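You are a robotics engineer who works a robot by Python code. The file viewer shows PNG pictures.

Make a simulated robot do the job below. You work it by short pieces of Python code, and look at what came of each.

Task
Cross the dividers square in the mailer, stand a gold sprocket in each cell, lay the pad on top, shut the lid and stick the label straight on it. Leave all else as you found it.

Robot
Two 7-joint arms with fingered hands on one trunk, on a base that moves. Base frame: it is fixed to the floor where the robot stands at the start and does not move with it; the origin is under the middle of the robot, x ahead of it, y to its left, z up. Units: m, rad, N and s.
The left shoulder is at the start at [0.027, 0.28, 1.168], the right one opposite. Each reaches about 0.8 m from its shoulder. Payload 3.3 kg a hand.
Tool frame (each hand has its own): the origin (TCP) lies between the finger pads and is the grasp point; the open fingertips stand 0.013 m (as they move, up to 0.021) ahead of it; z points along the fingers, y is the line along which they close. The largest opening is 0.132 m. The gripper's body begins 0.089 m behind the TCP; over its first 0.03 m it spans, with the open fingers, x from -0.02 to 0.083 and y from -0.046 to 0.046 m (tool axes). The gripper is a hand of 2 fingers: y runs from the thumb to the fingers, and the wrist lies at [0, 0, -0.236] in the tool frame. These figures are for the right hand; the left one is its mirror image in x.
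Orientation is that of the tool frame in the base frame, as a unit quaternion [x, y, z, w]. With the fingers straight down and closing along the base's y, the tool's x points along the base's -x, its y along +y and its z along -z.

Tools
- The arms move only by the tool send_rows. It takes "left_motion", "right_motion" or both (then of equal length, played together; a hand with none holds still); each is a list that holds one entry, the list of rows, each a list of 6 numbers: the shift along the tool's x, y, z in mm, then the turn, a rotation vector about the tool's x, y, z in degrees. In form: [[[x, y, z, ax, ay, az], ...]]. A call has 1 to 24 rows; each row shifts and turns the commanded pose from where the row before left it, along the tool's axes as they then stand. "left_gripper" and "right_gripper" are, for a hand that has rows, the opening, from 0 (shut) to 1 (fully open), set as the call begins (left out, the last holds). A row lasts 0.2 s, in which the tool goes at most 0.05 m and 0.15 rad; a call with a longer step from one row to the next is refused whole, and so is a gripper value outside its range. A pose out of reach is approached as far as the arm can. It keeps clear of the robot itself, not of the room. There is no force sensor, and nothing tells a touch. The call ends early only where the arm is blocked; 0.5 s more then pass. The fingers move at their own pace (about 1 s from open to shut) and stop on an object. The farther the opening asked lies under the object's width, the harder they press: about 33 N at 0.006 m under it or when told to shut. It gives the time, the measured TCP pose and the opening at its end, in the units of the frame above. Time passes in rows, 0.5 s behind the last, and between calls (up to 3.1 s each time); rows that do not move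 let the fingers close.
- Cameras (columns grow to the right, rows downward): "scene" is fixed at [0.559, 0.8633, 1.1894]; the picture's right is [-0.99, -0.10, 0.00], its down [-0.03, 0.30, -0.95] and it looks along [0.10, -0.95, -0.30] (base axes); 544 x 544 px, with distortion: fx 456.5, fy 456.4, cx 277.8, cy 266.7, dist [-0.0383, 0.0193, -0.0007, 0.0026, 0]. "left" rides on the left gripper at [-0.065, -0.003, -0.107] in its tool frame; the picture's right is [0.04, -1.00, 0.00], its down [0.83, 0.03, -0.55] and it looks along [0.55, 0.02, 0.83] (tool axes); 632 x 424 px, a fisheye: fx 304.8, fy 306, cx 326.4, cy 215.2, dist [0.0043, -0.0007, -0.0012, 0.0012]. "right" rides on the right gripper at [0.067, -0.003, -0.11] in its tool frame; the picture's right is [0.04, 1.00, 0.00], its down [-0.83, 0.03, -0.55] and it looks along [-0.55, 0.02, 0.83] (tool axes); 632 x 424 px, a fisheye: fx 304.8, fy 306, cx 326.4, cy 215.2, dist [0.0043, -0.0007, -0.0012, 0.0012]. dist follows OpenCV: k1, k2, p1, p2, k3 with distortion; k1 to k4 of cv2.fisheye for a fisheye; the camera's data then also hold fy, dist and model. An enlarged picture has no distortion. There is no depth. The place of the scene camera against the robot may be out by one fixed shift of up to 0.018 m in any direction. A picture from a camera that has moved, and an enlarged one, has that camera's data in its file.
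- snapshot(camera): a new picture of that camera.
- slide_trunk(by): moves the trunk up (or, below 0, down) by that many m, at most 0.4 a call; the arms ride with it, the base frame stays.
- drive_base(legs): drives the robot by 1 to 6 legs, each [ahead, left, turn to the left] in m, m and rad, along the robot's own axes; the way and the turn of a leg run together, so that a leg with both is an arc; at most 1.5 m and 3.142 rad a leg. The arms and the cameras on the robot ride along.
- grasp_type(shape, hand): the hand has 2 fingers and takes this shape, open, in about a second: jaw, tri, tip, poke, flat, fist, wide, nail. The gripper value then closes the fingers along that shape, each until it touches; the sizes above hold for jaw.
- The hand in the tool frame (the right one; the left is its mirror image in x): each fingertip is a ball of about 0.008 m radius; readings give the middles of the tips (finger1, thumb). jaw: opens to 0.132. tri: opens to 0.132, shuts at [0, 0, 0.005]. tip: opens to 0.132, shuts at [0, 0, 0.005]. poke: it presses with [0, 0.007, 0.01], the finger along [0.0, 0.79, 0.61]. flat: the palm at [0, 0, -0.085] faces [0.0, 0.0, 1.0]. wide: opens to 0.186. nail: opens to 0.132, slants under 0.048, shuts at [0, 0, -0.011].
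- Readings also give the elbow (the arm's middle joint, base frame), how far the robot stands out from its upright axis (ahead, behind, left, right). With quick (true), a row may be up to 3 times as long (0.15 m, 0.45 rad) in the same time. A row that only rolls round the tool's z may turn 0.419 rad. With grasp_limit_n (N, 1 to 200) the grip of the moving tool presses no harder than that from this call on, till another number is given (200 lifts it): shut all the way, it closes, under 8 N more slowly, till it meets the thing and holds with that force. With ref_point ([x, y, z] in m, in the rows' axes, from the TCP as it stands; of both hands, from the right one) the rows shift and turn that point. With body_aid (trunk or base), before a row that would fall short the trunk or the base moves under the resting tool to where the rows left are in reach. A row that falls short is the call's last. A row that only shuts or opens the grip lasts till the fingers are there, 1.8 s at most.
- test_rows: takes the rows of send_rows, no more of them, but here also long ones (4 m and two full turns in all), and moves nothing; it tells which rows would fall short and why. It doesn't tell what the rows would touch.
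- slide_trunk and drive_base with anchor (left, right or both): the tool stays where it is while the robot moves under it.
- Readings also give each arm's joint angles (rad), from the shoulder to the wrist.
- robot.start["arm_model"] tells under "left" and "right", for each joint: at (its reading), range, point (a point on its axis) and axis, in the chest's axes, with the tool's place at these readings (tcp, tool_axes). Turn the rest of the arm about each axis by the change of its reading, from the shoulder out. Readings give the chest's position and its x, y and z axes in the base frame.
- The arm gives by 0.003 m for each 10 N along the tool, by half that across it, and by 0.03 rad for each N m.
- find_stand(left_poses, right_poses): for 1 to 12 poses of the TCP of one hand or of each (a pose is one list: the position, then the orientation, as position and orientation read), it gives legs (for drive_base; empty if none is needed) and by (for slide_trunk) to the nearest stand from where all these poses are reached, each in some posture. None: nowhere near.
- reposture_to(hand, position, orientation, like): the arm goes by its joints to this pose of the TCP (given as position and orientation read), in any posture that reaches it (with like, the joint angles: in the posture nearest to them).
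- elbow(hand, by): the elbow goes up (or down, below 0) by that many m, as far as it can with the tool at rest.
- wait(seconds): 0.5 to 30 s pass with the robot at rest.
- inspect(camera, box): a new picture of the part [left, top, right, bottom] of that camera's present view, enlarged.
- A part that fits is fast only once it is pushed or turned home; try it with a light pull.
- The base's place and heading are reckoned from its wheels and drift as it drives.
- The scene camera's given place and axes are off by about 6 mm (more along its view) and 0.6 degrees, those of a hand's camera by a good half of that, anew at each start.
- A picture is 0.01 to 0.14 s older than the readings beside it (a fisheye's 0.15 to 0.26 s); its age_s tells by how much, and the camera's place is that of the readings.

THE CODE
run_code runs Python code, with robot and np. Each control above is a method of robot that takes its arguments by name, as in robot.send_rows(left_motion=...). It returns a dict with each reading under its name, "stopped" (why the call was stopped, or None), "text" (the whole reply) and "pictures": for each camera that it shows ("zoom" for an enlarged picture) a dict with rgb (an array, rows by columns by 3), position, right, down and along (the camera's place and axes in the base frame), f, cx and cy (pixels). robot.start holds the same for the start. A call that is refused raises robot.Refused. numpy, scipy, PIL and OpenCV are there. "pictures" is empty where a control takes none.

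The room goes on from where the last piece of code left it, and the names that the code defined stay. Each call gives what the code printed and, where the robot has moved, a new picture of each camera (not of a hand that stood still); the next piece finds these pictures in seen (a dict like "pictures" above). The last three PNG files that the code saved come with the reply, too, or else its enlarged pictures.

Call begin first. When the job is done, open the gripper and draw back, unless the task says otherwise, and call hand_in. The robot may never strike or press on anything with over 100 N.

Request:
begin()

```text
The code runs in /workdir/runs/start0.
time_s: 0.0
left_position: [0.4127, 0.3587, 1.0511]
left_orientation: [0.0, 1.0, 0.0, -0.001]
left_opening: 0.1318
left_shape: jaw
left_fingertips: [[-0.0002, 0.0743, 0.0057], [-0.0001, -0.075, 0.0048]]
left_joint angles: [2.449, 0.602, -2.276, 1.531, -1.463, 0.667, -2.421]
left_elbow: [0.2062, 0.4257, 1.3456]
right_position: [0.3949, -0.1064, 1.0342]
right_orientation: [0.0, 1.0, -0.001, -0.001]
right_opening: 0.1319
right_shape: jaw
right_fingertips: [[0.0005, 0.0739, 0.0044], [-0.0004, -0.0737, 0.0045]]
right_joint angles: [2.246, 0.093, -1.861, 1.492, -1.41, 0.651, 1.358]
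right_elbow: [0.2669, -0.2811, 1.3374]
trunk travel left (down, up): [-0.45, 0.311]
robot x, y, heading: [-0.0001, 0.0008, 0.002]
stands out: [0.505, 0.28, 0.506, 0.342]
chest position: [0.0113, 0.0, 1.1677]
chest axes: [[0.9993, 0.0, -0.0372], [0.0, 1.0, -0.0011], [0.0372, 0.0011, 0.9993]]
at 0 s; pictures: scene, right, left
```

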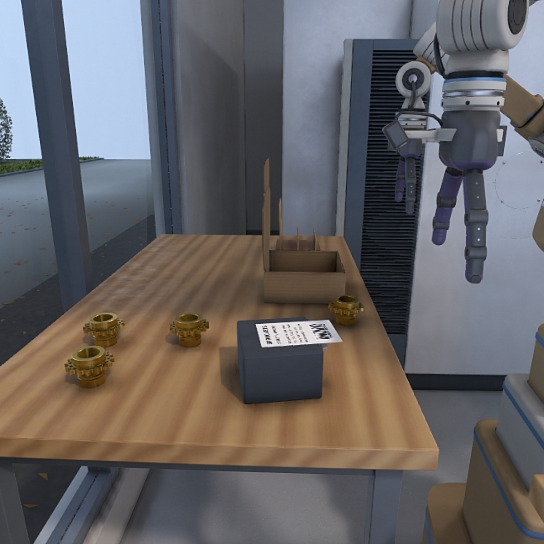

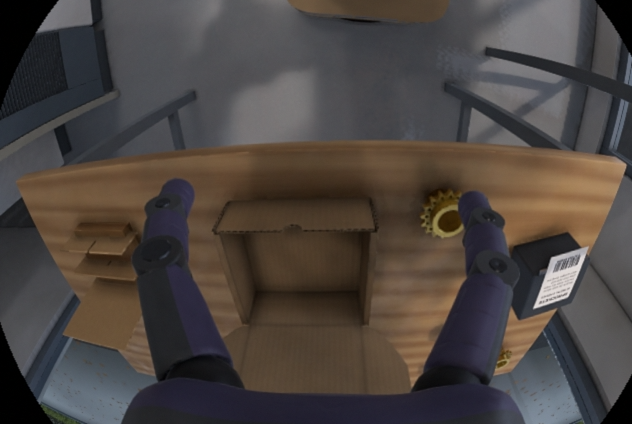

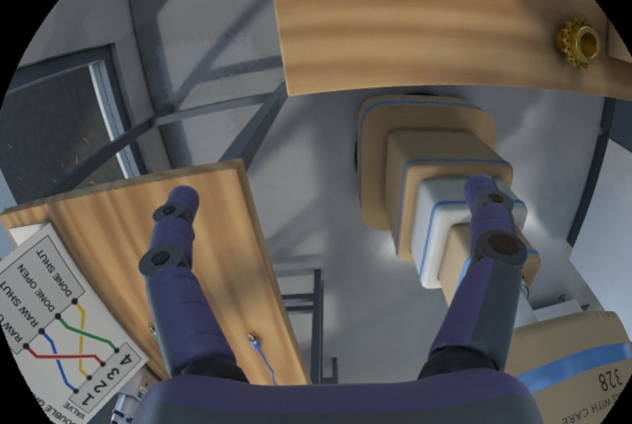

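```python
import json
s=robot.start
for k,v in s.items():
    if k=='pictures':
        for c,p in v.items():
            print(c,{a:(b if a!='rgb' else b.shape) for a,b in p.items()})
    elif k!='text': print(k,v)
r=robot.inspect(camera='scene',box=[230,140,390,330])
print(r['text'])
print({a:(b if a!='rgb' else b.shape) for a,b in r['pictures']['zoom'].items()})
r=robot.inspect(camera='right',box=[40,190,200,370])
r=robot.inspect(camera='right',box=[190,170,430,410])
```

```text
stopped None
time_s 0.0
left_position [0.4127, 0.3587, 1.0511]
left_orientation [0.0, 1.0, 0.0, -0.001]
left_opening 0.1318
left_shape jaw
left_fingertips [[-0.0002, 0.0743, 0.0057], [-0.0001, -0.075, 0.0048]]
left_joint angles [2.449, 0.602, -2.276, 1.531, -1.463, 0.667, -2.421]
left_elbow [0.2062, 0.4257, 1.3456]
right_position [0.3949, -0.1064, 1.0342]
right_orientation [0.0, 1.0, -0.001, -0.001]
right_opening 0.1319
right_shape jaw
right_fingertips [[0.0005, 0.0739, 0.0044], [-0.0004, -0.0737, 0.0045]]
right_joint angles [2.246, 0.093, -1.861, 1.492, -1.41, 0.651, 1.358]
right_elbow [0.2669, -0.2811, 1.3374]
trunk travel left (down, up) [-0.45, 0.311]
robot x, y, heading [-0.0001, 0.0008, 0.002]
stands out [0.505, 0.28, 0.506, 0.342]
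chest position [0.0113, 0.0, 1.1677]
chest axes [[0.9993, 0.0, -0.0372], [0.0, 1.0, -0.0011], [0.0372, 0.0011, 0.9993]]
scene {'position': array([0.559 , 0.8633, 1.1894]), 'right': array([-0.9949, -0.101 ,  0.    ]), 'down': array([-0.03  ,  0.2957, -0.9548]), 'along': array([ 0.0965, -0.9499, -0.2972]), 'f': 456.5, 'cx': 277.8, 'cy': 266.7, 'fy': 456.4, 'dist': array([-0.0383,  0.0193, -0.0007,  0.0026,  0.    ]), 'model': 'radial', 'age_s': 0.087, 'rgb': (544, 544, 3)}
right {'position': array([ 0.3276, -0.1101,  1.1438]), 'right': array([-0.0412,  0.9992, -0.0019]), 'down': array([0.8332, 0.0354, 0.5517]), 'along': array([ 0.5513,  0.0212, -0.834 ]), 'f': 304.8, 'cx': 326.4, 'cy': 215.2, 'fy': 306.0, 'dist': array([ 0.0043, -0.0007, -0.0012,  0.0012]), 'model': 'fisheye', 'age_s': 0.208, 'rgb': (424, 632, 3)}
left {'position': array([0.4786, 0.3557, 1.1585]), 'right': array([-0.0397, -0.9992,  0.0017]), 'down': array([-0.8331,  0.034 ,  0.5521]), 'along': array([-0.5517,  0.0205, -0.8338]), 'f': 304.8, 'cx': 326.4, 'cy': 215.2, 'fy': 306.0, 'dist': array([ 0.0043, -0.0007, -0.0012,  0.0012]), 'model': 'fisheye', 'age_s': 0.224, 'rgb': (424, 632, 3)}
arm_model {'left': {'at': [2.4487, 0.60161, -2.27521, 1.53083, -1.46276, 0.66706, -2.42164], 'range': [[-1.15192, 2.96706], [-0.40143, 2.56563], [-2.56563, 2.56563], [0.03491, 2.51327], [-1.46608, 1.46608], [-2.00713, 2.00713], [-3.00197, 3.00197]], 'point': [[0.0153, 0.2128, 0.0011], [0.0153, 0.2789, 0.0012], [0.0611, 0.3283, 0.0568], [0.1898, 0.4257, 0.1844], [0.3611, 0.3226, 0.1918], [0.3922, 0.3556, 0.1375], [0.3944, 0.3557, 0.0825]], 'axis': [[0.0, -1.0, -0.0011], [-0.7719, -0.0008, 0.6357], [-0.524, -0.5653, -0.637], [0.3551, 0.5347, -0.7668], [-0.4928, -0.5899, -0.6397], [-0.7514, 0.6592, -0.029], [-0.0399, -0.0014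, 0.9992]], 'slides': [False, False, False, False, False, False, False], 'tcp': [0.4016, 0.356, -0.0987], 'tool_axes': [[-0.9992, -0.0003, -0.0399], [-0.0004, 1.0, 0.0014], [0.0399, 0.0014, -0.9992]]}, 'right': {'at': [2.24606, 0.0932, -1.86017, 1.49156, -1.4097, 0.65083, 1.35734], 'range': [[-1.15192, 2.96706], [-0.40143, 2.56563], [-2.56563, 2.56563], [0.03491, 2.51327], [-1.46608, 1.46608], [-2.00713, 2.00713], [-3.00197, 3.00197]], 'point': [[0.0154, -0.2155, 0.0006], [0.0154, -0.2816, 0.0005], [0.083, -0.2897, 0.0552], [0.248, -0.2818, 0.178], [0.3305, -0.0997, 0.1732], [0.3746, -0.1087, 0.1186], [0.3768, -0.1087, 0.0637]], 'axis': [[0.0, -1.0, -0.0011], [0.6282, 0.0009, -0.7781], [0.7747, -0.0937, 0.6253], [-0.5814, 0.2833, 0.7627], [0.7526, -0.1689, 0.6364], [0.2119, 0.9773, 0.0088], [0.04, 0.0003, -0.9992]], 'slides': [False, False, False, False, False, False, False], 'tcp': [0.3841, -0.1087, -0.1175], 'tool_axes': [[-0.9992, 0.0002, -0.04], [0.0002, 1.0, 0.0003], [0.04, 0.0003, -0.9992]]}}
2.85 times; it has an f, cx and cy of its own
{'position': array([0.559 , 0.8633, 1.1894]), 'right': array([-0.9949, -0.101 ,  0.    ]), 'down': array([-0.03  ,  0.2957, -0.9548]), 'along': array([ 0.0965, -0.9499, -0.2972]), 'f': 1302.6, 'cx': 180.1, 'cy': 362.7, 'age_s': 0.087, 'rgb': (544, 544, 3)}
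at 0 s; pictures: 002_zoom.png, 003_zoom.png, 004_zoom.png
```

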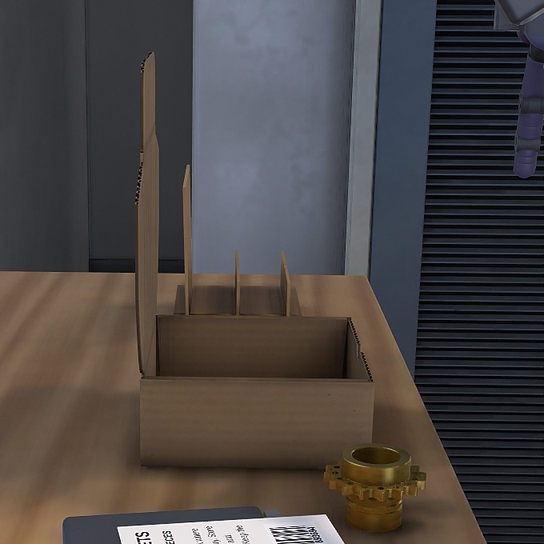

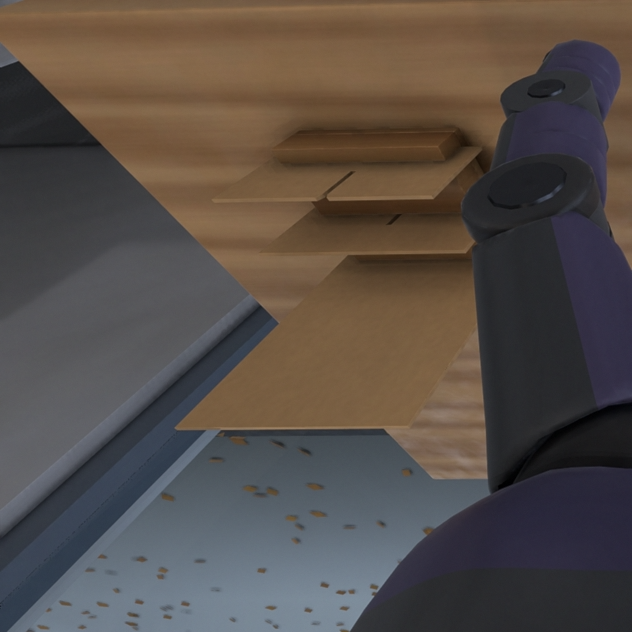

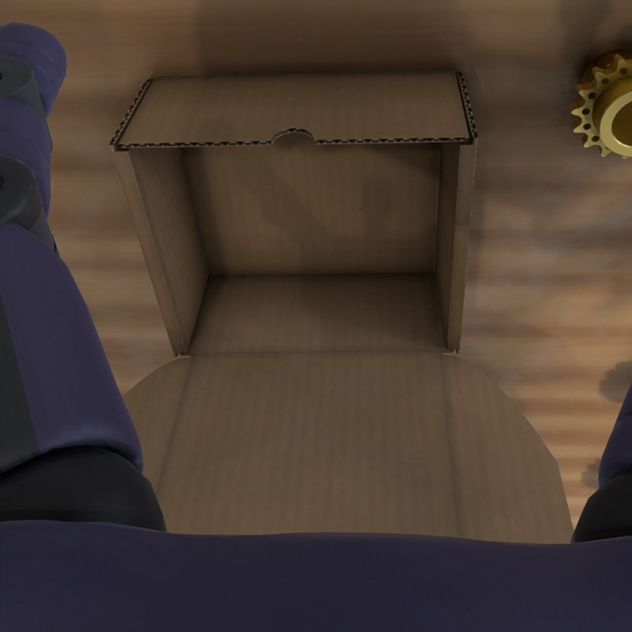

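```python
import numpy as np, cv2, time
from scipy.spatial.transform import Rotation as R
from PIL import Image
np.set_printoptions(precision=4,suppress=True,linewidth=150)
def ray(p,u,v):
    f=p['f'];fy=p.get('fy',f)
    m=p.get('model')
    x=(u-p['cx'])/f;y=(v-p['cy'])/fy
    if m=='fisheye':
        k=p['dist'];td=np.hypot(x,y);t=td
        for i in range(20): t=td/(1+k[0]*t**2+k[1]*t**4+k[2]*t**6+k[3]*t**8)
        d=np.array([x/td*np.sin(t),y/td*np.sin(t),np.cos(t)]) if td>1e-9 else np.array([0,0,1.])
    elif m=='radial':
        K=np.array([[f,0,p['cx']],[0,fy,p['cy']],[0,0,1]])
        q=cv2.undistortPoints(np.array([[[u,v]]],float),K,np.array(p['dist']))[0,0]
        d=np.array([q[0],q[1],1])
    else: d=np.array([x,y,1.])
    w=d[0]*np.array(p['right'])+d[1]*np.array(p['down'])+d[2]*np.array(p['along'])
    return np.array(p['position'],float),w/np.linalg.norm(w)
def proj(p,X):
    X=np.array(X,float)-p['position']
    c=np.array([X@p['right'],X@p['down'],X@p['along']])
    f=p['f'];fy=p.get('fy',f);m=p.get('model')
    if m=='fisheye':
        r=np.hypot(c[0],c[1]);t=np.arctan2(r,c[2]);k=p['dist']
        td=t*(1+k[0]*t**2+k[1]*t**4+k[2]*t**6+k[3]*t**8)
        x,y=c[0]/r*td,c[1]/r*td
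    elif m=='radial':
        x,y=c[0]/c[2],c[1]/c[2];k=p['dist'];r2=x*x+y*y
        g=1+k[0]*r2+k[1]*r2*r2+k[4]*r2**3
        x,y=x*g+2*k[2]*x*y+k[3]*(r2+2*x*x),y*g+k[2]*(r2+2*y*y)+2*k[3]*x*y
    else: x,y=c[0]/c[2],c[1]/c[2]
    return np.array([p['cx']+f*x,p['cy']+fy*y])
def onz(p,u,v,z):
    o,d=ray(p,u,v);return o+d*(z-o[2])/d[2]
def onplane(p,u,v,P,n):
    o,d=ray(p,u,v);n=np.array(n,float);return o+d*((np.array(P)-o)@n)/(d@n)
def tri(*obs):
    A=np.zeros((3,3));b=np.zeros(3);rs=[]
    for p,u,v in obs:
        o,d=ray(p,u,v);M=np.eye(3)-np.outer(d,d);A+=M;b+=M@o;rs.append((o,M))
    X=np.linalg.solve(A,b)
    return X,np.array([np.linalg.norm(M@(X-o)) for o,M in rs])
S0=robot.start['pictures']
r=robot.inspect(camera='scene',box=[50,290,230,410]); Z1=r['pictures']['zoom']
r=robot.inspect(camera='scene',box=[220,280,380,420]); Z2=r['pictures']['zoom']
r=robot.inspect(camera='scene',box=[250,185,340,275]); Z3=r['pictures']['zoom']
print(tri((S0['scene'],346,300),(S0['right'],449,220),(S0['left'],588,43)))
print(tri((S0['scene'],437,450),(S0['right'],626,163),(S0['left'],290,93)))
print(tri((S0['scene'],344,236),(S0['right'],19,180)))
```

```text
(array([0.5116, 0.0429, 0.8651]), array([0.0049, 0.0024, 0.0058]))
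(array([0.4168, 0.3966, 0.8192]), array([0.0013, 0.0013, 0.0013]))
(array([ 0.4871, -0.6414,  0.8312]), array([0.0029, 0.0029]))
at 0 s; pictures: 005_zoom.png, 006_zoom.png, 007_zoom.png
```

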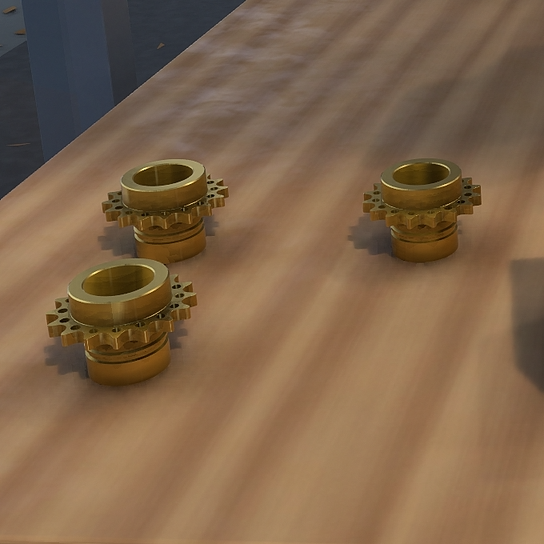

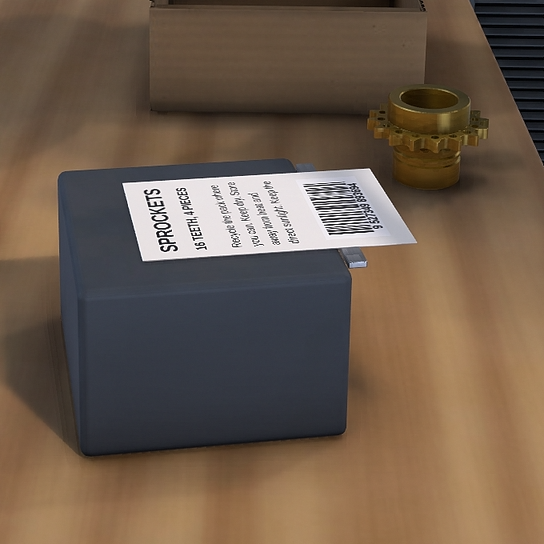

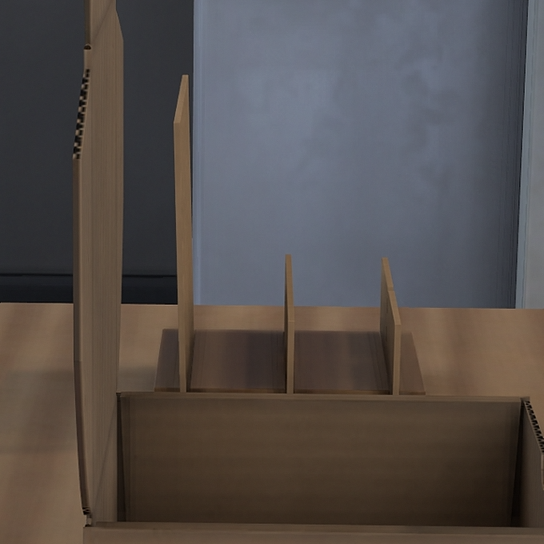

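```python
sc=S0['scene'];rc=S0['right']
zt=0.822
for n,(u,v) in dict(spA=(346,323),spB=(189,344),spC=(104,344),spD=(91,385),blk1=(244,404),blk2=(322,398),box1=(264,303),box2=(345,304),tb1=(437,450),tb2=(344,236),tb3=(160,235),tb4=(0,437)).items():
    print(n,onz(sc,u,v,zt))
# box rim corners
print('front-left rim',tri((sc,346,274),(rc,378,231)))
print('front-right rim',tri((sc,338,252),(rc,214,232)))
print('back-left rim',tri((sc,264,272),(rc,369,324)))
print('back-right rim',tri((sc,270,251),(rc,243,325)))
print('lid top', onplane(sc,268,159,[0.66,0,0],[1,0,0]))
print('label',[ (onz(sc,u,v,0.90)) for u,v in [(256,323),(261,347),(343,341),(329,319)]])
```

```text
spA [0.5096 0.0415 0.822 ]
spB [0.7875 0.1599 0.822 ]
spC [0.9371 0.1766 0.822 ]
spD [0.895 0.306 0.822]
blk1 [0.6604 0.3283 0.822 ]
blk2 [0.5535 0.3026 0.822 ]
box1 [ 0.6813 -0.0457  0.822 ]
box2 [ 0.5077 -0.0575  0.822 ]
tb1 [0.4168 0.3984 0.822 ]
tb2 [ 0.4869 -0.6891  0.822 ]
tb3 [ 1.1268 -0.6408  0.822 ]
tb4 [0.9502 0.4325 0.822 ]
front-left rim (array([ 0.5097, -0.0496,  0.8928]), array([0.0008, 0.0008]))
front-right rim (array([ 0.5213, -0.2244,  0.8914]), array([0., 0.]))
back-left rim (array([ 0.6773, -0.0373,  0.892 ]), array([0.0038, 0.0038]))
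back-right rim (array([ 0.6877, -0.2154,  0.8914]), array([0.0005, 0.0005]))
lid top [0.66   0.042  1.1317]
label [array([0.6569, 0.2299, 0.9   ]), array([0.6386, 0.3075, 0.9   ]), array([0.5267, 0.2779, 0.9   ]), array([0.5458, 0.2034, 0.9   ])]
at 0 s; pictures: none, as the robot has not moved
```

```python
ST={}
def upd(r):
    for k,v in r.items():
        if k not in('pictures','text'): ST[k]=v
    if r.get('stopped'): print('STOPPED:',r['stopped'])
    return r
upd(robot.start)
def pose(h):
    return np.array(ST[h+'_position'],float),R.from_quat(ST[h+'_orientation'])
CMD={h:pose(h) for h in('left','right')}
def Rdown(yaw=0,pitch=0,roll=0):
    # fingers down; yaw about base z (deg); pitch>0 tips the fingers toward yawed +x
    return R.from_euler('z',yaw,degrees=True)*R.from_euler('y',-pitch,degrees=True)*R.from_euler('x',roll,degrees=True)*R.from_quat([0,1,0,0])
def interp(p0,R0,p1,R1,step=0.03,ang=0.12,n=None):
    rv=(R0.inv()*R1).as_rotvec()
    if n is None: n=max(1,int(np.ceil(np.linalg.norm(p1-p0)/step-1e-6)),int(np.ceil(np.linalg.norm(rv)/ang-1e-6)))
    return [(p0+(p1-p0)*(i/n),R0*R.from_rotvec(rv*i/n)) for i in range(1,n+1)]
def torows(p0,R0,ps):
    rows=[]
    for p,Rr in ps:
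        d=R0.inv().apply(p-p0)*1000;rv=(R0.inv()*Rr).as_rotvec(degrees=True)
        rows.append([float(x) for x in list(d)+list(rv)]);p0,R0=p,Rr
    return rows
def show(h):
    p,Rr=pose(h);e=(CMD[h][1].inv()*Rr).as_rotvec(degrees=True)
    print(h,'p',p,'err mm',np.round((p-CMD[h][0])*1000,1),'rot err',np.round(e,2),'open',ST[h+'_opening'],'t',ST['time_s'])
def play(h,ps,grip=None,quiet=False,**kw):
    r=None
    for i in range(0,len(ps),24):
        ch=ps[i:i+24]
        a={h+'_motion':[torows(*CMD[h],ch)]}
        if grip is not None and i==0:a[h+'_gripper']=float(grip)
        r=upd(robot.send_rows(**a,**kw))
        CMD[h]=ch[-1]
        if r.get('stopped'):
            print(r['text']);CMD[h]=pose(h);break
    if not quiet: show(h)
    return r
def move(h,p=None,Rr=None,grip=None,step=0.03,ang=0.12,d=None,**kw):
    p0,R0=CMD[h]
    p=p0.copy() if p is None else np.array(p,float)
    if d is not None:p=p+np.array(d,float)
    return play(h,interp(p0,R0,p,R0 if Rr is None else Rr,step,ang),grip,**kw)
def test(h,p,Rr):
    r=robot.test_rows(**{h+'_motion':[torows(*CMD[h],[(np.array(p,float),Rr)])]});print(r['text']);return r
def snap(c): return robot.snapshot(camera=c)['pictures'][c]
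def zoom(c,box): return robot.inspect(camera=c,box=[int(b) for b in box])['pictures']['zoom']
def zat(c,p,X,w):
    u,v=proj(p,X);return zoom(c,[max(0,u-w/2),max(0,v-w/2),min(p['rgb'].shape[1],u+w/2),min(p['rgb'].shape[0],v+w/2)])
r=move('right',[0.42,-0.43,1.04],Rdown(4))
print(r['text'])
```

```text
right p [ 0.4211 -0.4302  1.0418] err mm [ 1.1 -0.2  1.8] rot err [ 0.12 -0.11  0.1 ] open 0.1319 t 3.5
time_s: 3.5
left_position: [0.4136, 0.3577, 1.0525]
left_orientation: [0.0, 1.0, 0.0, -0.001]
left_opening: 0.1318
left_shape: jaw
left_fingertips: [[-0.0002, 0.0743, 0.0057], [-0.0001, -0.075, 0.0048]]
left_joint angles: [2.445, 0.602, -2.276, 1.529, -1.461, 0.667, -2.424]
left_elbow: [0.2086, 0.426, 1.3461]
right_position: [0.4211, -0.4302, 1.0418]
right_orientation: [-0.034, 0.999, -0.001, 0.001]
right_opening: 0.1319
right_shape: jaw
right_fingertips: [[0.0005, 0.0739, 0.0044], [-0.0004, -0.0737, 0.0045]]
right_joint angles: [2.503, 0.62, -2.571, 1.401, -1.337, 0.737, 0.438]
right_elbow: [0.1991, -0.4345, 1.3485]
right joints allow a turn about the tool's z of: [2.618, -3.316]
trunk travel left (down, up): [-0.45, 0.311]
robot x, y, heading: [-0.0001, 0.0008, 0.002]
stands out: [0.505, 0.28, 0.504, 0.515]
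chest position: [0.0113, -0.0012, 1.1689]
chest axes: [[0.9993, 0.0, -0.037], [0.0, 1.0, 0.0002], [0.037, -0.0002, 0.9993]]
at 3 s; pictures: scene, right
```

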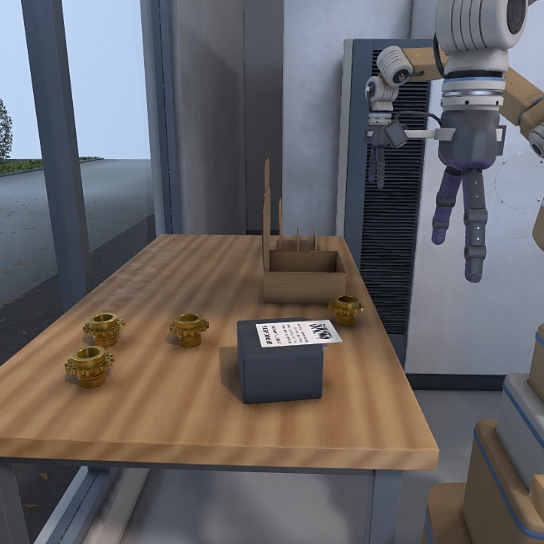

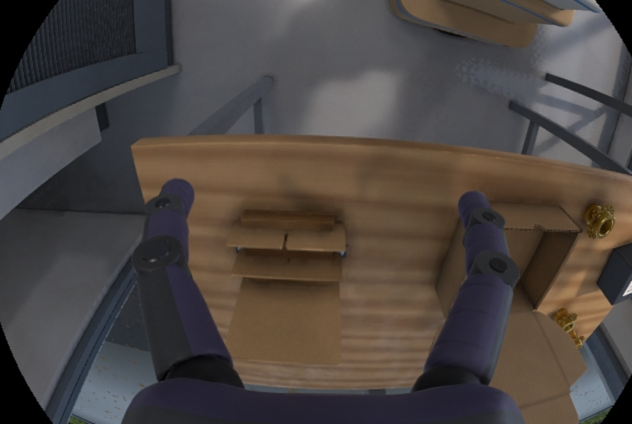

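```python
A1=seen['right']
A1z=zoom('right',[205,195,375,375])
r=move('right',[0.44,-0.28,1.00],Rdown(4,35))
A2=r['pictures']['right']
```

```text
right p [ 0.4425 -0.2809  1.0001] err mm [ 2.5 -0.9  0.1] rot err [ 0.25 -0.27  0.19] open 0.1319 t 5.2
Traceback (most recent call last):
  File "code5", line 5, in <module>
    A2=r['pictures']['right']
       ~~~~~~~~~~~~~^^^^^^^^^
KeyError: 'right'
at 5 s; pictures: scene, right, 010_zoom.png
```

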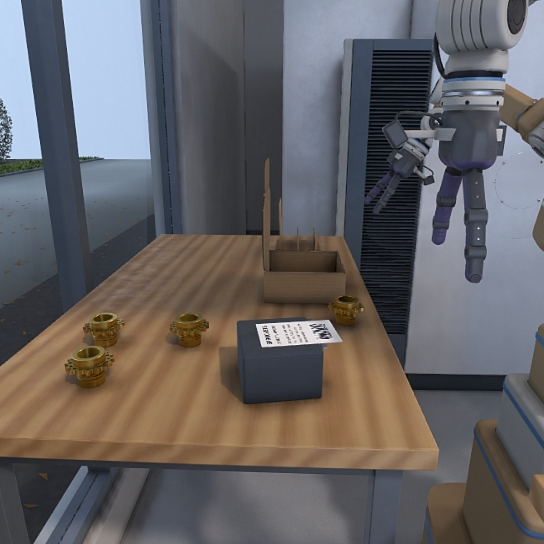

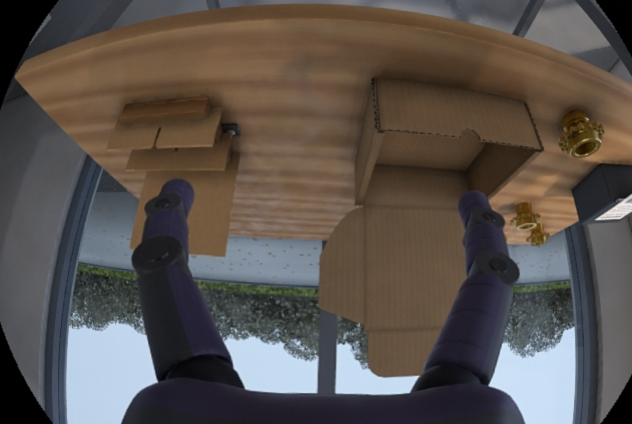

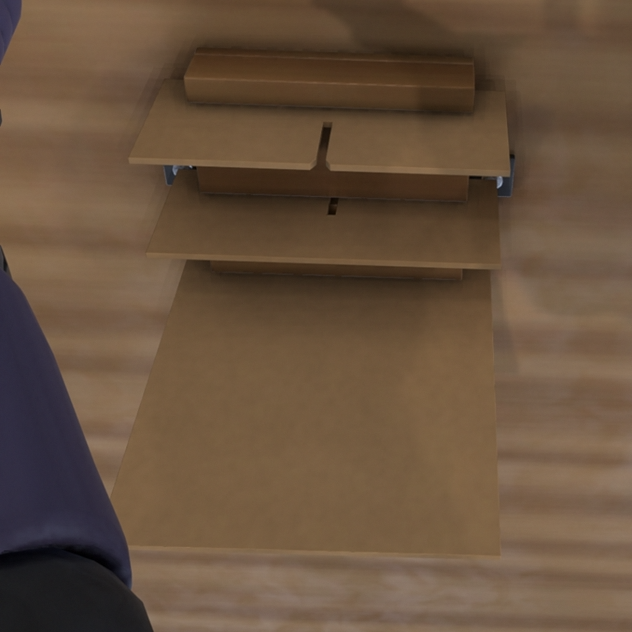

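```python
A2=seen['right']
A2a=zoom('right',[300,170,500,400])
A2b=zoom('right',[95,80,255,240])
A2c=zoom('right',[345,55,555,235])
```

```text
at 5 s; pictures: 013_zoom.png, 014_zoom.png, 015_zoom.png
```

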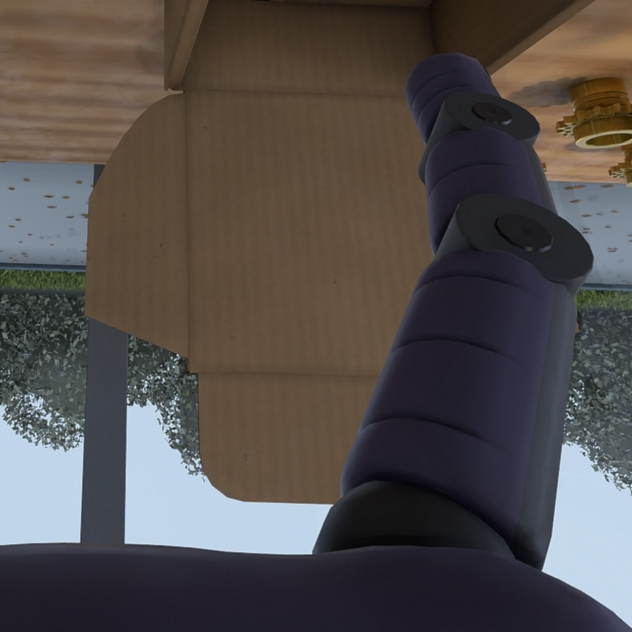

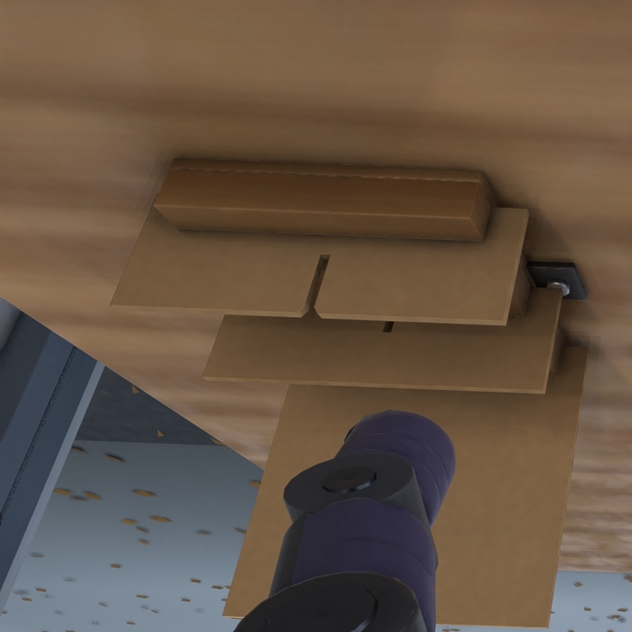

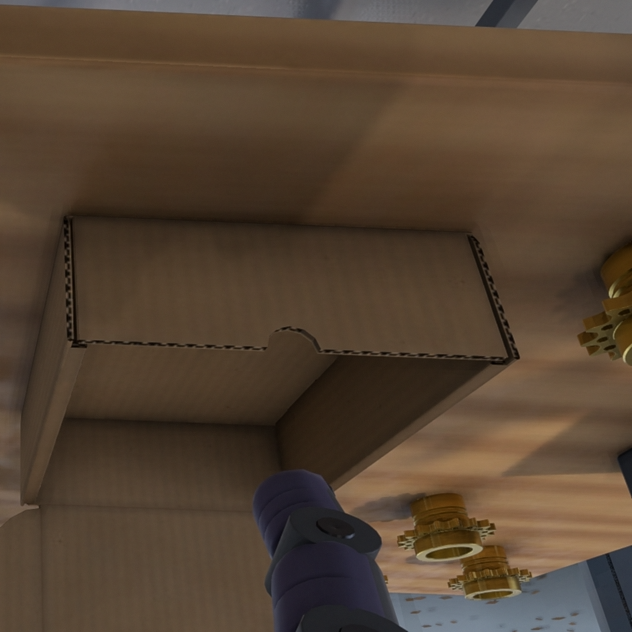

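```python
def T(n,*o):
    X,e=tri(*o);print(n,X,np.round(e*1000,1));return X
d1a=T('d1 top R',(A1z,130,161),(A2b,111,304))
d1b=T('d1 top L',(A1z,509,172),(A2b,506,323))
T('d1 slot bottom',(A1z,328,124),(A2b,325,256))
T('d1 bot L',(A1z,506,91),(A2b,528,209))
d2a=T('d2 top R',(A1z,147,255),(A2b,203,379))
d2b=T('d2 top L',(A1z,501,267),(A2b,546,391))
T('d2 slot top',(A1z,332,214),(A2b,388,331))
pb=T('pad top L',(A1z,499,554),(A2b,549,626))
pa=onplane(A2b,223,615,pb,[np.cos(.066),np.sin(.066),0]);print('pad top R',pa)
print(np.linalg.norm(d1a-d1b),np.linalg.norm(d2a-d2b),np.linalg.norm(pa-pb))
T('rack front top L',(A1z,474,87),(A2b,490,203));T('rack front bot L',(A1z,473,58),(A2b,484,174))
# box
fr=T('front right rim',(S0['right'],214,232),(A2c,70,345))
fl=T('front left rim',(S0['right'],378,231),(A2c,518,359))
T('front right bot',(S0['right'],228,201),(A2c,64,216))
T('front left bot',(S0['right'],371,198),(A2c,475,233))
br=T('back right rim',(S0['right'],243,325),(A2c,21,503))
n=[np.cos(.066),np.sin(.066),0]
for k,(u,v) in dict(hinge=(187,93),wing0=(170,93),wingA=(91,200),wingB=(86,316),wingC=(188,357),lidtop=(190,372),tuck0=(198,373),tuck1=(202,470),tuck2=(245,501)).items():
    print(k,onplane(A2a,u,v,br,n))
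```

```text
d1 top R [ 0.5966 -0.537   0.8752] [1.6 1.6]
d1 top L [ 0.5862 -0.3902  0.8762] [2.6 2.6]
d1 slot bottom [ 0.5903 -0.4636  0.85  ] [2. 2.]
d1 bot L [ 0.5842 -0.3894  0.8238] [2.2 2.2]
d2 top R [ 0.6455 -0.5331  0.8776] [2.3 2.3]
d2 top L [ 0.6373 -0.3863  0.8763] [2.2 2.2]
d2 slot top [ 0.6401 -0.4599  0.8499] [2.3 2.3]
pad top L [ 0.6911 -0.3833  0.9683] [2.5 2.5]
pad top R [ 0.7008 -0.5286  0.9699]
0.1471955347796072 0.146944430370773 0.14560285295141415
rack front top L [ 0.5833 -0.4038  0.8237] [1.8 1.8]
rack front bot L [ 0.5734 -0.4049  0.8175] [2.7 2.7]
front right rim [ 0.5281 -0.2285  0.8878] [3.5 3.5]
front left rim [ 0.5137 -0.0493  0.8905] [1.1 1.1]
front right bot [ 0.5271 -0.2295  0.8214] [2.4 2.4]
front left bot [ 0.5131 -0.0488  0.8241] [1.4 1.4]
back right rim [ 0.6949 -0.218   0.8875] [1.6 1.6]
hinge [ 0.694  -0.205   0.8921]
wing0 [ 0.6947 -0.2155  0.8925]
wingA [ 0.6978 -0.2624  0.9617]
wingB [ 0.6979 -0.2631  1.0261]
wingC [ 0.6942 -0.2079  1.0457]
lidtop [ 0.6942 -0.207   1.0532]
tuck0 [ 0.6939 -0.2027  1.0536]
tuck1 [ 0.6939 -0.202   1.0993]
tuck2 [ 0.6925 -0.1809  1.1126]
at 5 s; pictures: none, as the robot has not moved
```

```python
for n_,(u,v),y in [('base',(428,490),0.25),('seg1',(476,425),0.17),('seg2',(503,378),0.14),('seg3',(533,335),0.11)]:
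    print(n_,onplane(sc,u,v,[0,y,0],[0,1,0]))
lc=S0['left']
for u,v in [(362,98),(366,228),(495,120)]: print(onz(lc,u,v,0.25))
def P(p,Rr): return [float(x) for x in list(p)+list(Rr.as_quat())]
for nm,kw in dict(C=dict(left_poses=[P([0.937,0.177,0.865],Rdown(184))]),
                  Cr=dict(right_poses=[P([0.937,0.177,0.865],Rdown(4))]),
                  box=dict(right_poses=[P([0.65,-0.1,0.865],Rdown(49)),P([0.69,-0.46,1.0],Rdown(94)),P([0.6,-0.46,0.87],Rdown(94))],left_poses=[P([0.6,-0.1,0.865],Rdown(184))])).items():
    print(nm,robot.find_stand(**kw)['text'])
```

```text
base [0.3772 0.25   0.6258]
seg1 [0.2875 0.17   0.6979]
seg2 [0.2433 0.14   0.7744]
seg3 [0.1927 0.11   0.8437]
[0.2899 0.2555 0.25  ]
[-0.1851  0.2338  0.25  ]
[ 0.2346 -0.2006  0.25  ]
C legs: [[0.3, 0.0, 0.0], [0.0, 0.0, -1.047]]
by: 0.0
Cr legs: [[0.3, 0.075, 0.0], [0.0, 0.0, 1.047]]
by: 0.0
box legs: [[0.3, -0.075, 0.0]]
by: 0.1
at 5 s; pictures: scene
```

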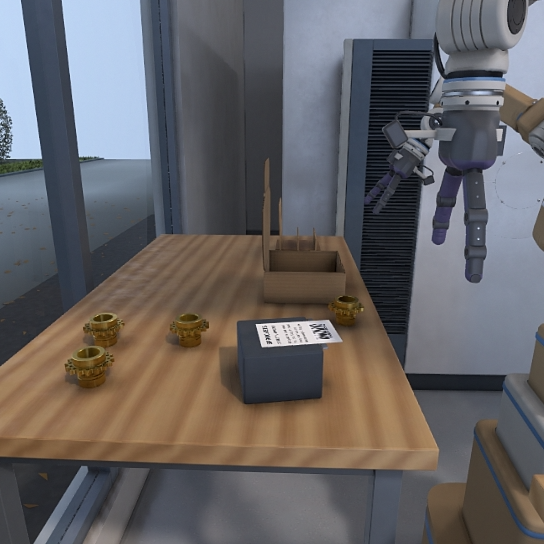

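```python
L1=zoom('left',[340,80,580,320])
Zs=zoom('scene',[344,300,544,544])
```

```text
at 5 s; pictures: 020_zoom.png, 021_zoom.png
```

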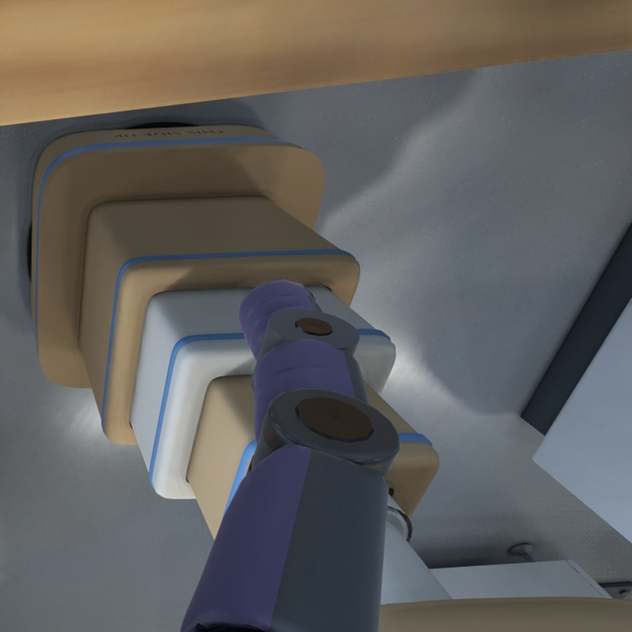

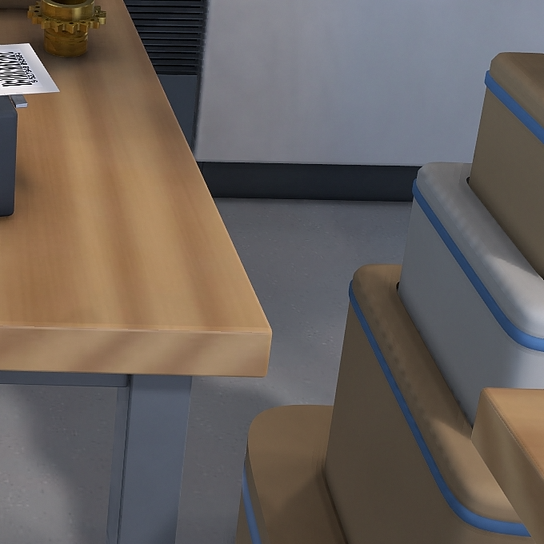

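```python
T('seg1 FL',(L1,122,264),(Zs,460,512));T('seg1 FR',(L1,355,256),(Zs,351,292))
T('seg2 FL',(L1,178,343),(Zs,515,335));T('seg2 FR',(L1,390,337),(Zs,415,188))
T('seg3 FR',(L1,432,442),(Zs,487,80))
T('base FR',(L1,298,146),(Zs,246,478))
print('other table',onz(S0['left'],242,160,0.82),onz(S0['left'],310,385,0.82),onz(S0['left'],3,212,0.82), onz(Zs,483,390,0.82))
T('other table corner',(S0['left'],242,160),(Zs,483,390))
```

```text
seg1 FL [0.1725 0.1691 0.4748] [1.2 1.2]
seg1 FR [ 0.1539 -0.1686  0.4369] [1.5 1.5]
seg2 FL [0.1405 0.1363 0.6281] [0.9 0.9]
seg2 FR [ 0.1233 -0.1232  0.6053] [0.7 0.7]
seg3 FR [ 0.0908 -0.0845  0.7524] [0.2 0.2]
base FR [ 0.2209 -0.2488  0.072 ] [2.5 2.5]
other table [0.3398 0.4644 0.82  ] [-0.2548  0.4256  0.82  ] [0.2919 1.0712 0.82  ] [0.3189 0.4289 0.82  ]
other table corner [0.3421 0.4588 0.8434] [6.8 6.8]
at 5 s; pictures: none, as the robot has not moved
```

```python
def sync():
    for h in('left','right'): CMD[h]=pose(h)
move('right',[0.34,-0.25,1.06],Rdown(0))
move('left',[0.36,0.30,1.06],Rdown(0))
r=upd(robot.slide_trunk(by=0.08));sync()
r=upd(robot.drive_base(legs=[[0.22,-0.2,0.066]]));sync()
print(r['text'])
```

```text
right p [ 0.3379 -0.2503  1.0614] err mm [-2.1 -0.3  1.4] rot err [-0.34 -0.23  0.23] open 0.1319 t 7.0
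left p [0.3586 0.2954 1.0582] err mm [-1.4 -4.6 -1.8] rot err [0.   0.11 0.  ] open 0.1318 t 8.8
time_s: 13.0
left_position: [0.5693, 0.1303, 1.1406]
left_orientation: [-0.035, 0.999, 0.0, -0.001]
left_opening: 0.1318
left_shape: jaw
left_fingertips: [[-0.0002, 0.0743, 0.0057], [-0.0001, -0.075, 0.0048]]
left_joint angles: [2.475, 0.632, -2.086, 1.85, -1.459, 0.679, -2.072]
left_elbow: [0.3923, 0.2554, 1.4336]
right_position: [0.5873, -0.4183, 1.1406]
right_orientation: [-0.033, 0.999, 0.002, 0.0]
right_opening: 0.1319
right_shape: jaw
right_fingertips: [[0.0005, 0.0739, 0.0044], [-0.0004, -0.0737, 0.0045]]
right_joint angles: [2.414, 0.585, -1.909, 1.957, -1.459, 0.679, 1.297]
right_elbow: [0.465, -0.5943, 1.4345]
trunk travel left (down, up): [-0.53, 0.231]
robot x, y, heading: [0.2314, -0.1949, 0.069]
stands out: [0.452, 0.281, 0.504, 0.485]
chest position: [0.238, -0.1909, 1.249]
chest axes: [[0.9975, 0.0689, -0.0174], [-0.0689, 0.9976, 0.0], [0.0174, 0.0012, 0.9998]]
at 13 s; pictures: scene, right, left
```

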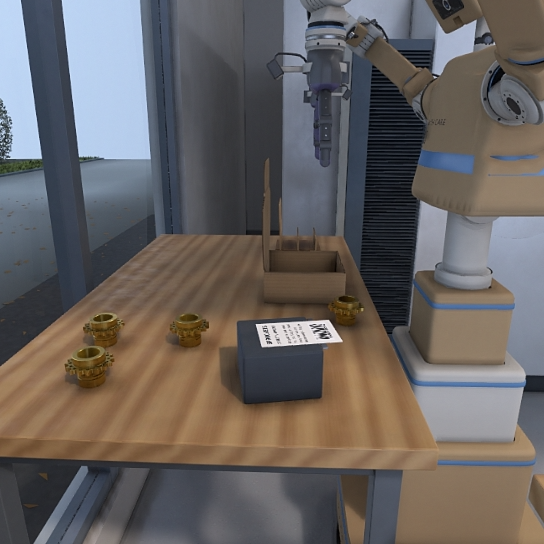

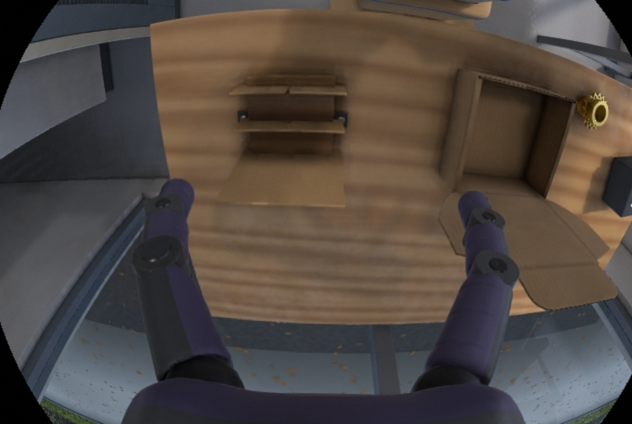

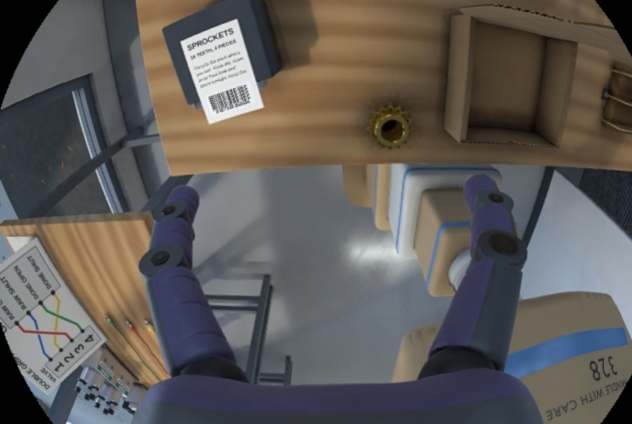

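```python
MOUNT={}
def toolfromcam(h,p):
    # tool pose at picture time from the camera data (nominal mount)
    C=np.array([p['right'],p['down'],p['along']]).T
    Rt=R.from_matrix(C)*MOUNT[h][1].inv()
    return np.array(p['position'])-Rt.apply(MOUNT[h][0]),Rt
for h in('left','right'):
    p=S0[h];C=R.from_matrix(np.array([p['right'],p['down'],p['along']]).T)
    Rt=R.from_quat(robot.start[h+'_orientation']);t=np.array(robot.start[h+'_position'])
    MOUNT[h]=(Rt.inv().apply(p['position']-t),Rt.inv()*C)
    print(h,MOUNT[h][0],MOUNT[h][1].as_matrix().T)
LAB=np.array([0.59,0.25,0.90])
def lookpose(h,X,Rr,dist,off=(0,-0.12)):
    c,Rm=MOUNT[h];d=Rm.apply([off[0],off[1],1.]);d/=np.linalg.norm(d)
    return np.array(X)-Rr.apply(c+d*dist)
VL=[]
def view(h,X,Rr,dist,w=150,off=(0,-0.15),store=None):
    p=lookpose(h,X,Rr,dist,off)
    move(h,p,Rr);robot.wait(seconds=0.5)
    s=snap(h);z=zat(h,s,X,w)
    if store is not None: store.append((s,z))
    return s,z
for yaw,pit in [(4,0),(-30,0),(-70,0),(-110,0),(-150,0),(-176,0)]:
    print(yaw,lookpose('left',LAB,Rdown(yaw,pit),0.25,(0,-0.3)))
s,z=view('left',LAB,Rdown(4,15),0.24,190,(0,-0.3),VL)
s,z=view('left',LAB,Rdown(-45,0),0.24,190,(0,-0.3),VL)
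print(ST['left_joint angles'])
```

```text
left [-0.0657 -0.003  -0.1075] [[ 0.0397 -0.9992 -0.0016]
 [ 0.8342  0.034  -0.5504]
 [ 0.55    0.0205  0.8349]]
right [ 0.0675 -0.0039 -0.1095] [[ 0.0412  0.9992 -0.    ]
 [-0.8322  0.0343 -0.5535]
 [-0.553   0.0228  0.8329]]
4 [0.596  0.251  1.0319]
-30 [0.5955 0.2474 1.0319]
-70 [0.5926 0.2445 1.0319]
-110 [0.5884 0.2441 1.0319]
-150 [0.585  0.2465 1.0319]
-176 [0.584  0.249  1.0319]
left p [0.5617 0.2504 1.0186] err mm [ 0.2  1.8 -0.4] rot err [-0.05  0.28  0.08] open 0.1318 t 14.7
left p [0.5847 0.2485 1.0214] err mm [-8.   0.3 -0.9] rot err [-1.35 -2.67 -9.36] open 0.1318 t 17.2
[2.428, 0.846, -2.564, 1.833, -1.101, 0.394, -3.005]
at 18 s; pictures: scene, left, 030_zoom.png, 034_zoom.png
```

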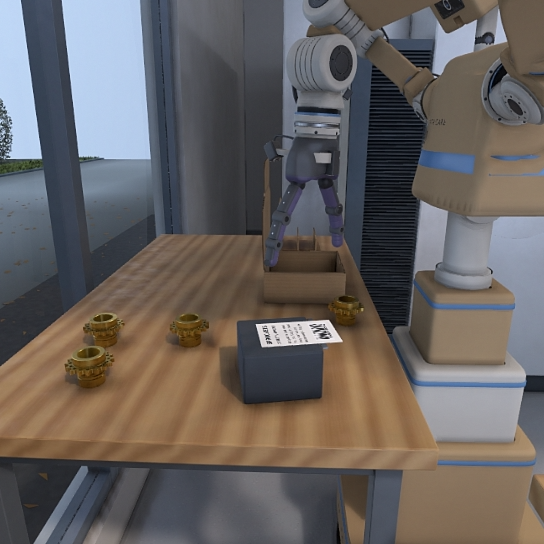

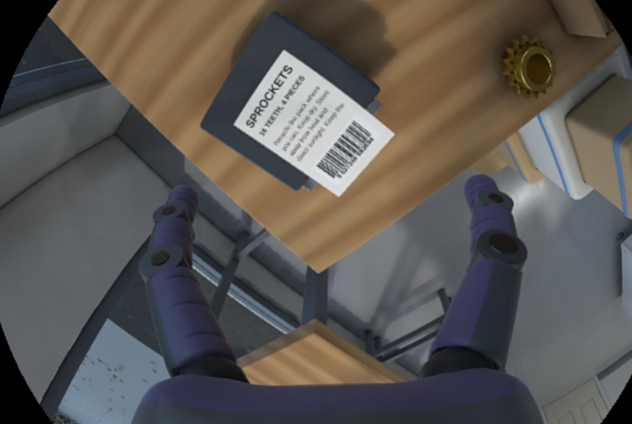

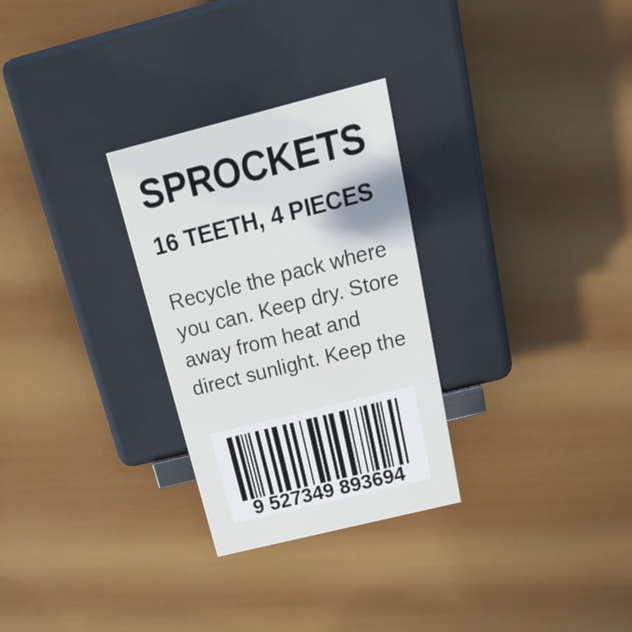

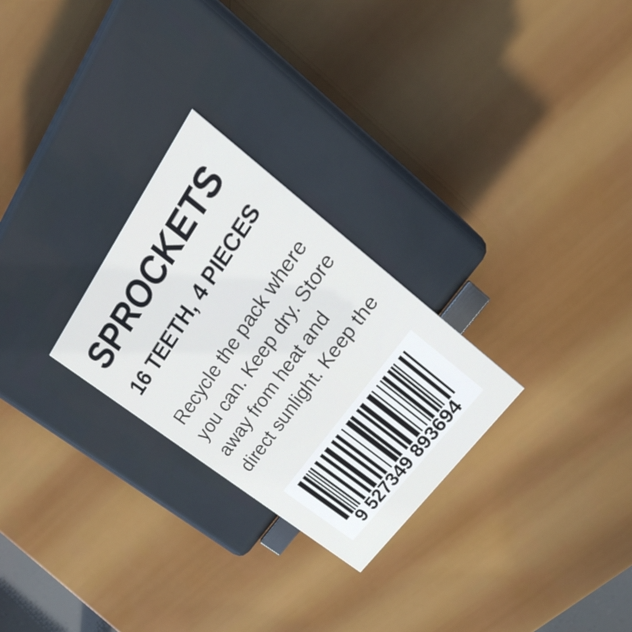

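```python
print(ST.keys())
sync()
for yaw,pit,dist,off in [(40,0,0.26,(0,-0.3)),(90,0,0.24,(0.15,-0.25)),(140,0,0.25,(-0.15,-0.25)),(190,0,0.24,(0,-0.3)),(190,25,0.24,(0,-0.1)),(190,-20,0.26,(0,-0.3))]:
    s,z=view('left',LAB,Rdown(yaw,pit),dist,200,off,VL)
    print(ST['left_joint angles'],CMD['left'][0])
```

```text
dict_keys(['stopped', 'time_s', 'left_position', 'left_orientation', 'left_opening', 'left_shape', 'left_fingertips', 'left_joint angles', 'left_elbow', 'right_position', 'right_orientation', 'right_opening', 'right_shape', 'right_fingertips', 'right_joint angles', 'right_elbow', 'trunk travel left (down, up)', 'robot x, y, heading', 'stands out', 'chest position', 'chest axes', 'arm_model', "right joints allow a turn about the tool's z of", "left joints allow a turn about the tool's z of", 'left hand out of reach, approached as far as the arm can'])
left p [0.5975 0.2571 1.0413] err mm [ 0.9  1.  -0.2] rot err [-0.07 -0.15 -0.13] open 0.1318 t 20.5
[2.293, 0.838, -2.314, 1.639, -1.361, 0.431, -1.834] [0.5966 0.2561 1.0415]
left p [0.5554 0.2641 1.0198] err mm [ 0.2 -0.3  3.3] rot err [-0.16  0.   -0.16] open 0.1318 t 23.0
[2.278, 1.019, -2.244, 1.834, -1.421, 0.311, -0.916] [0.5552 0.2644 1.0165]
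left p [0.6011 0.2876 1.0265] err mm [-0.6  0.6  0.6] rot err [-0.29 -0.14 -0.12] open 0.1318 t 25.7
[2.19, 0.881, -2.251, 1.497, -1.412, 0.384, -0.246] [0.6017 0.287  1.0259]
left p [0.5884 0.2463 1.0238] err mm [ 1.5 -2.5  1.5] rot err [ 0.24 -0.09 -0.21] open 0.1318 t 28.3
[2.231, 0.88, -2.251, 1.714, -1.363, 0.363, 0.843] [0.5869 0.2488 1.0223]
left p [0.5927 0.2491 1.0201] err mm [ 0.  -2.5  5.6] rot err [-0.02  6.4  -0.11] open 0.1318 t 30.0
[2.065, 0.471, -2.567, 1.1, -1.443, 0.888, 0.426] [0.5927 0.2516 1.0145]
left p [0.5336 0.2367 1.0263] err mm [-0.5 -3.  -3.6] rot err [ 0.04  6.34 -0.12] open 0.1318 t 32.8
[2.738, 1.288, -2.562, 2.52, -1.279, -0.166, 1.218] [0.5341 0.2397 1.0299]
at 33 s; pictures: scene, left, 051_zoom.png, 055_zoom.png, 059_zoom.png
```

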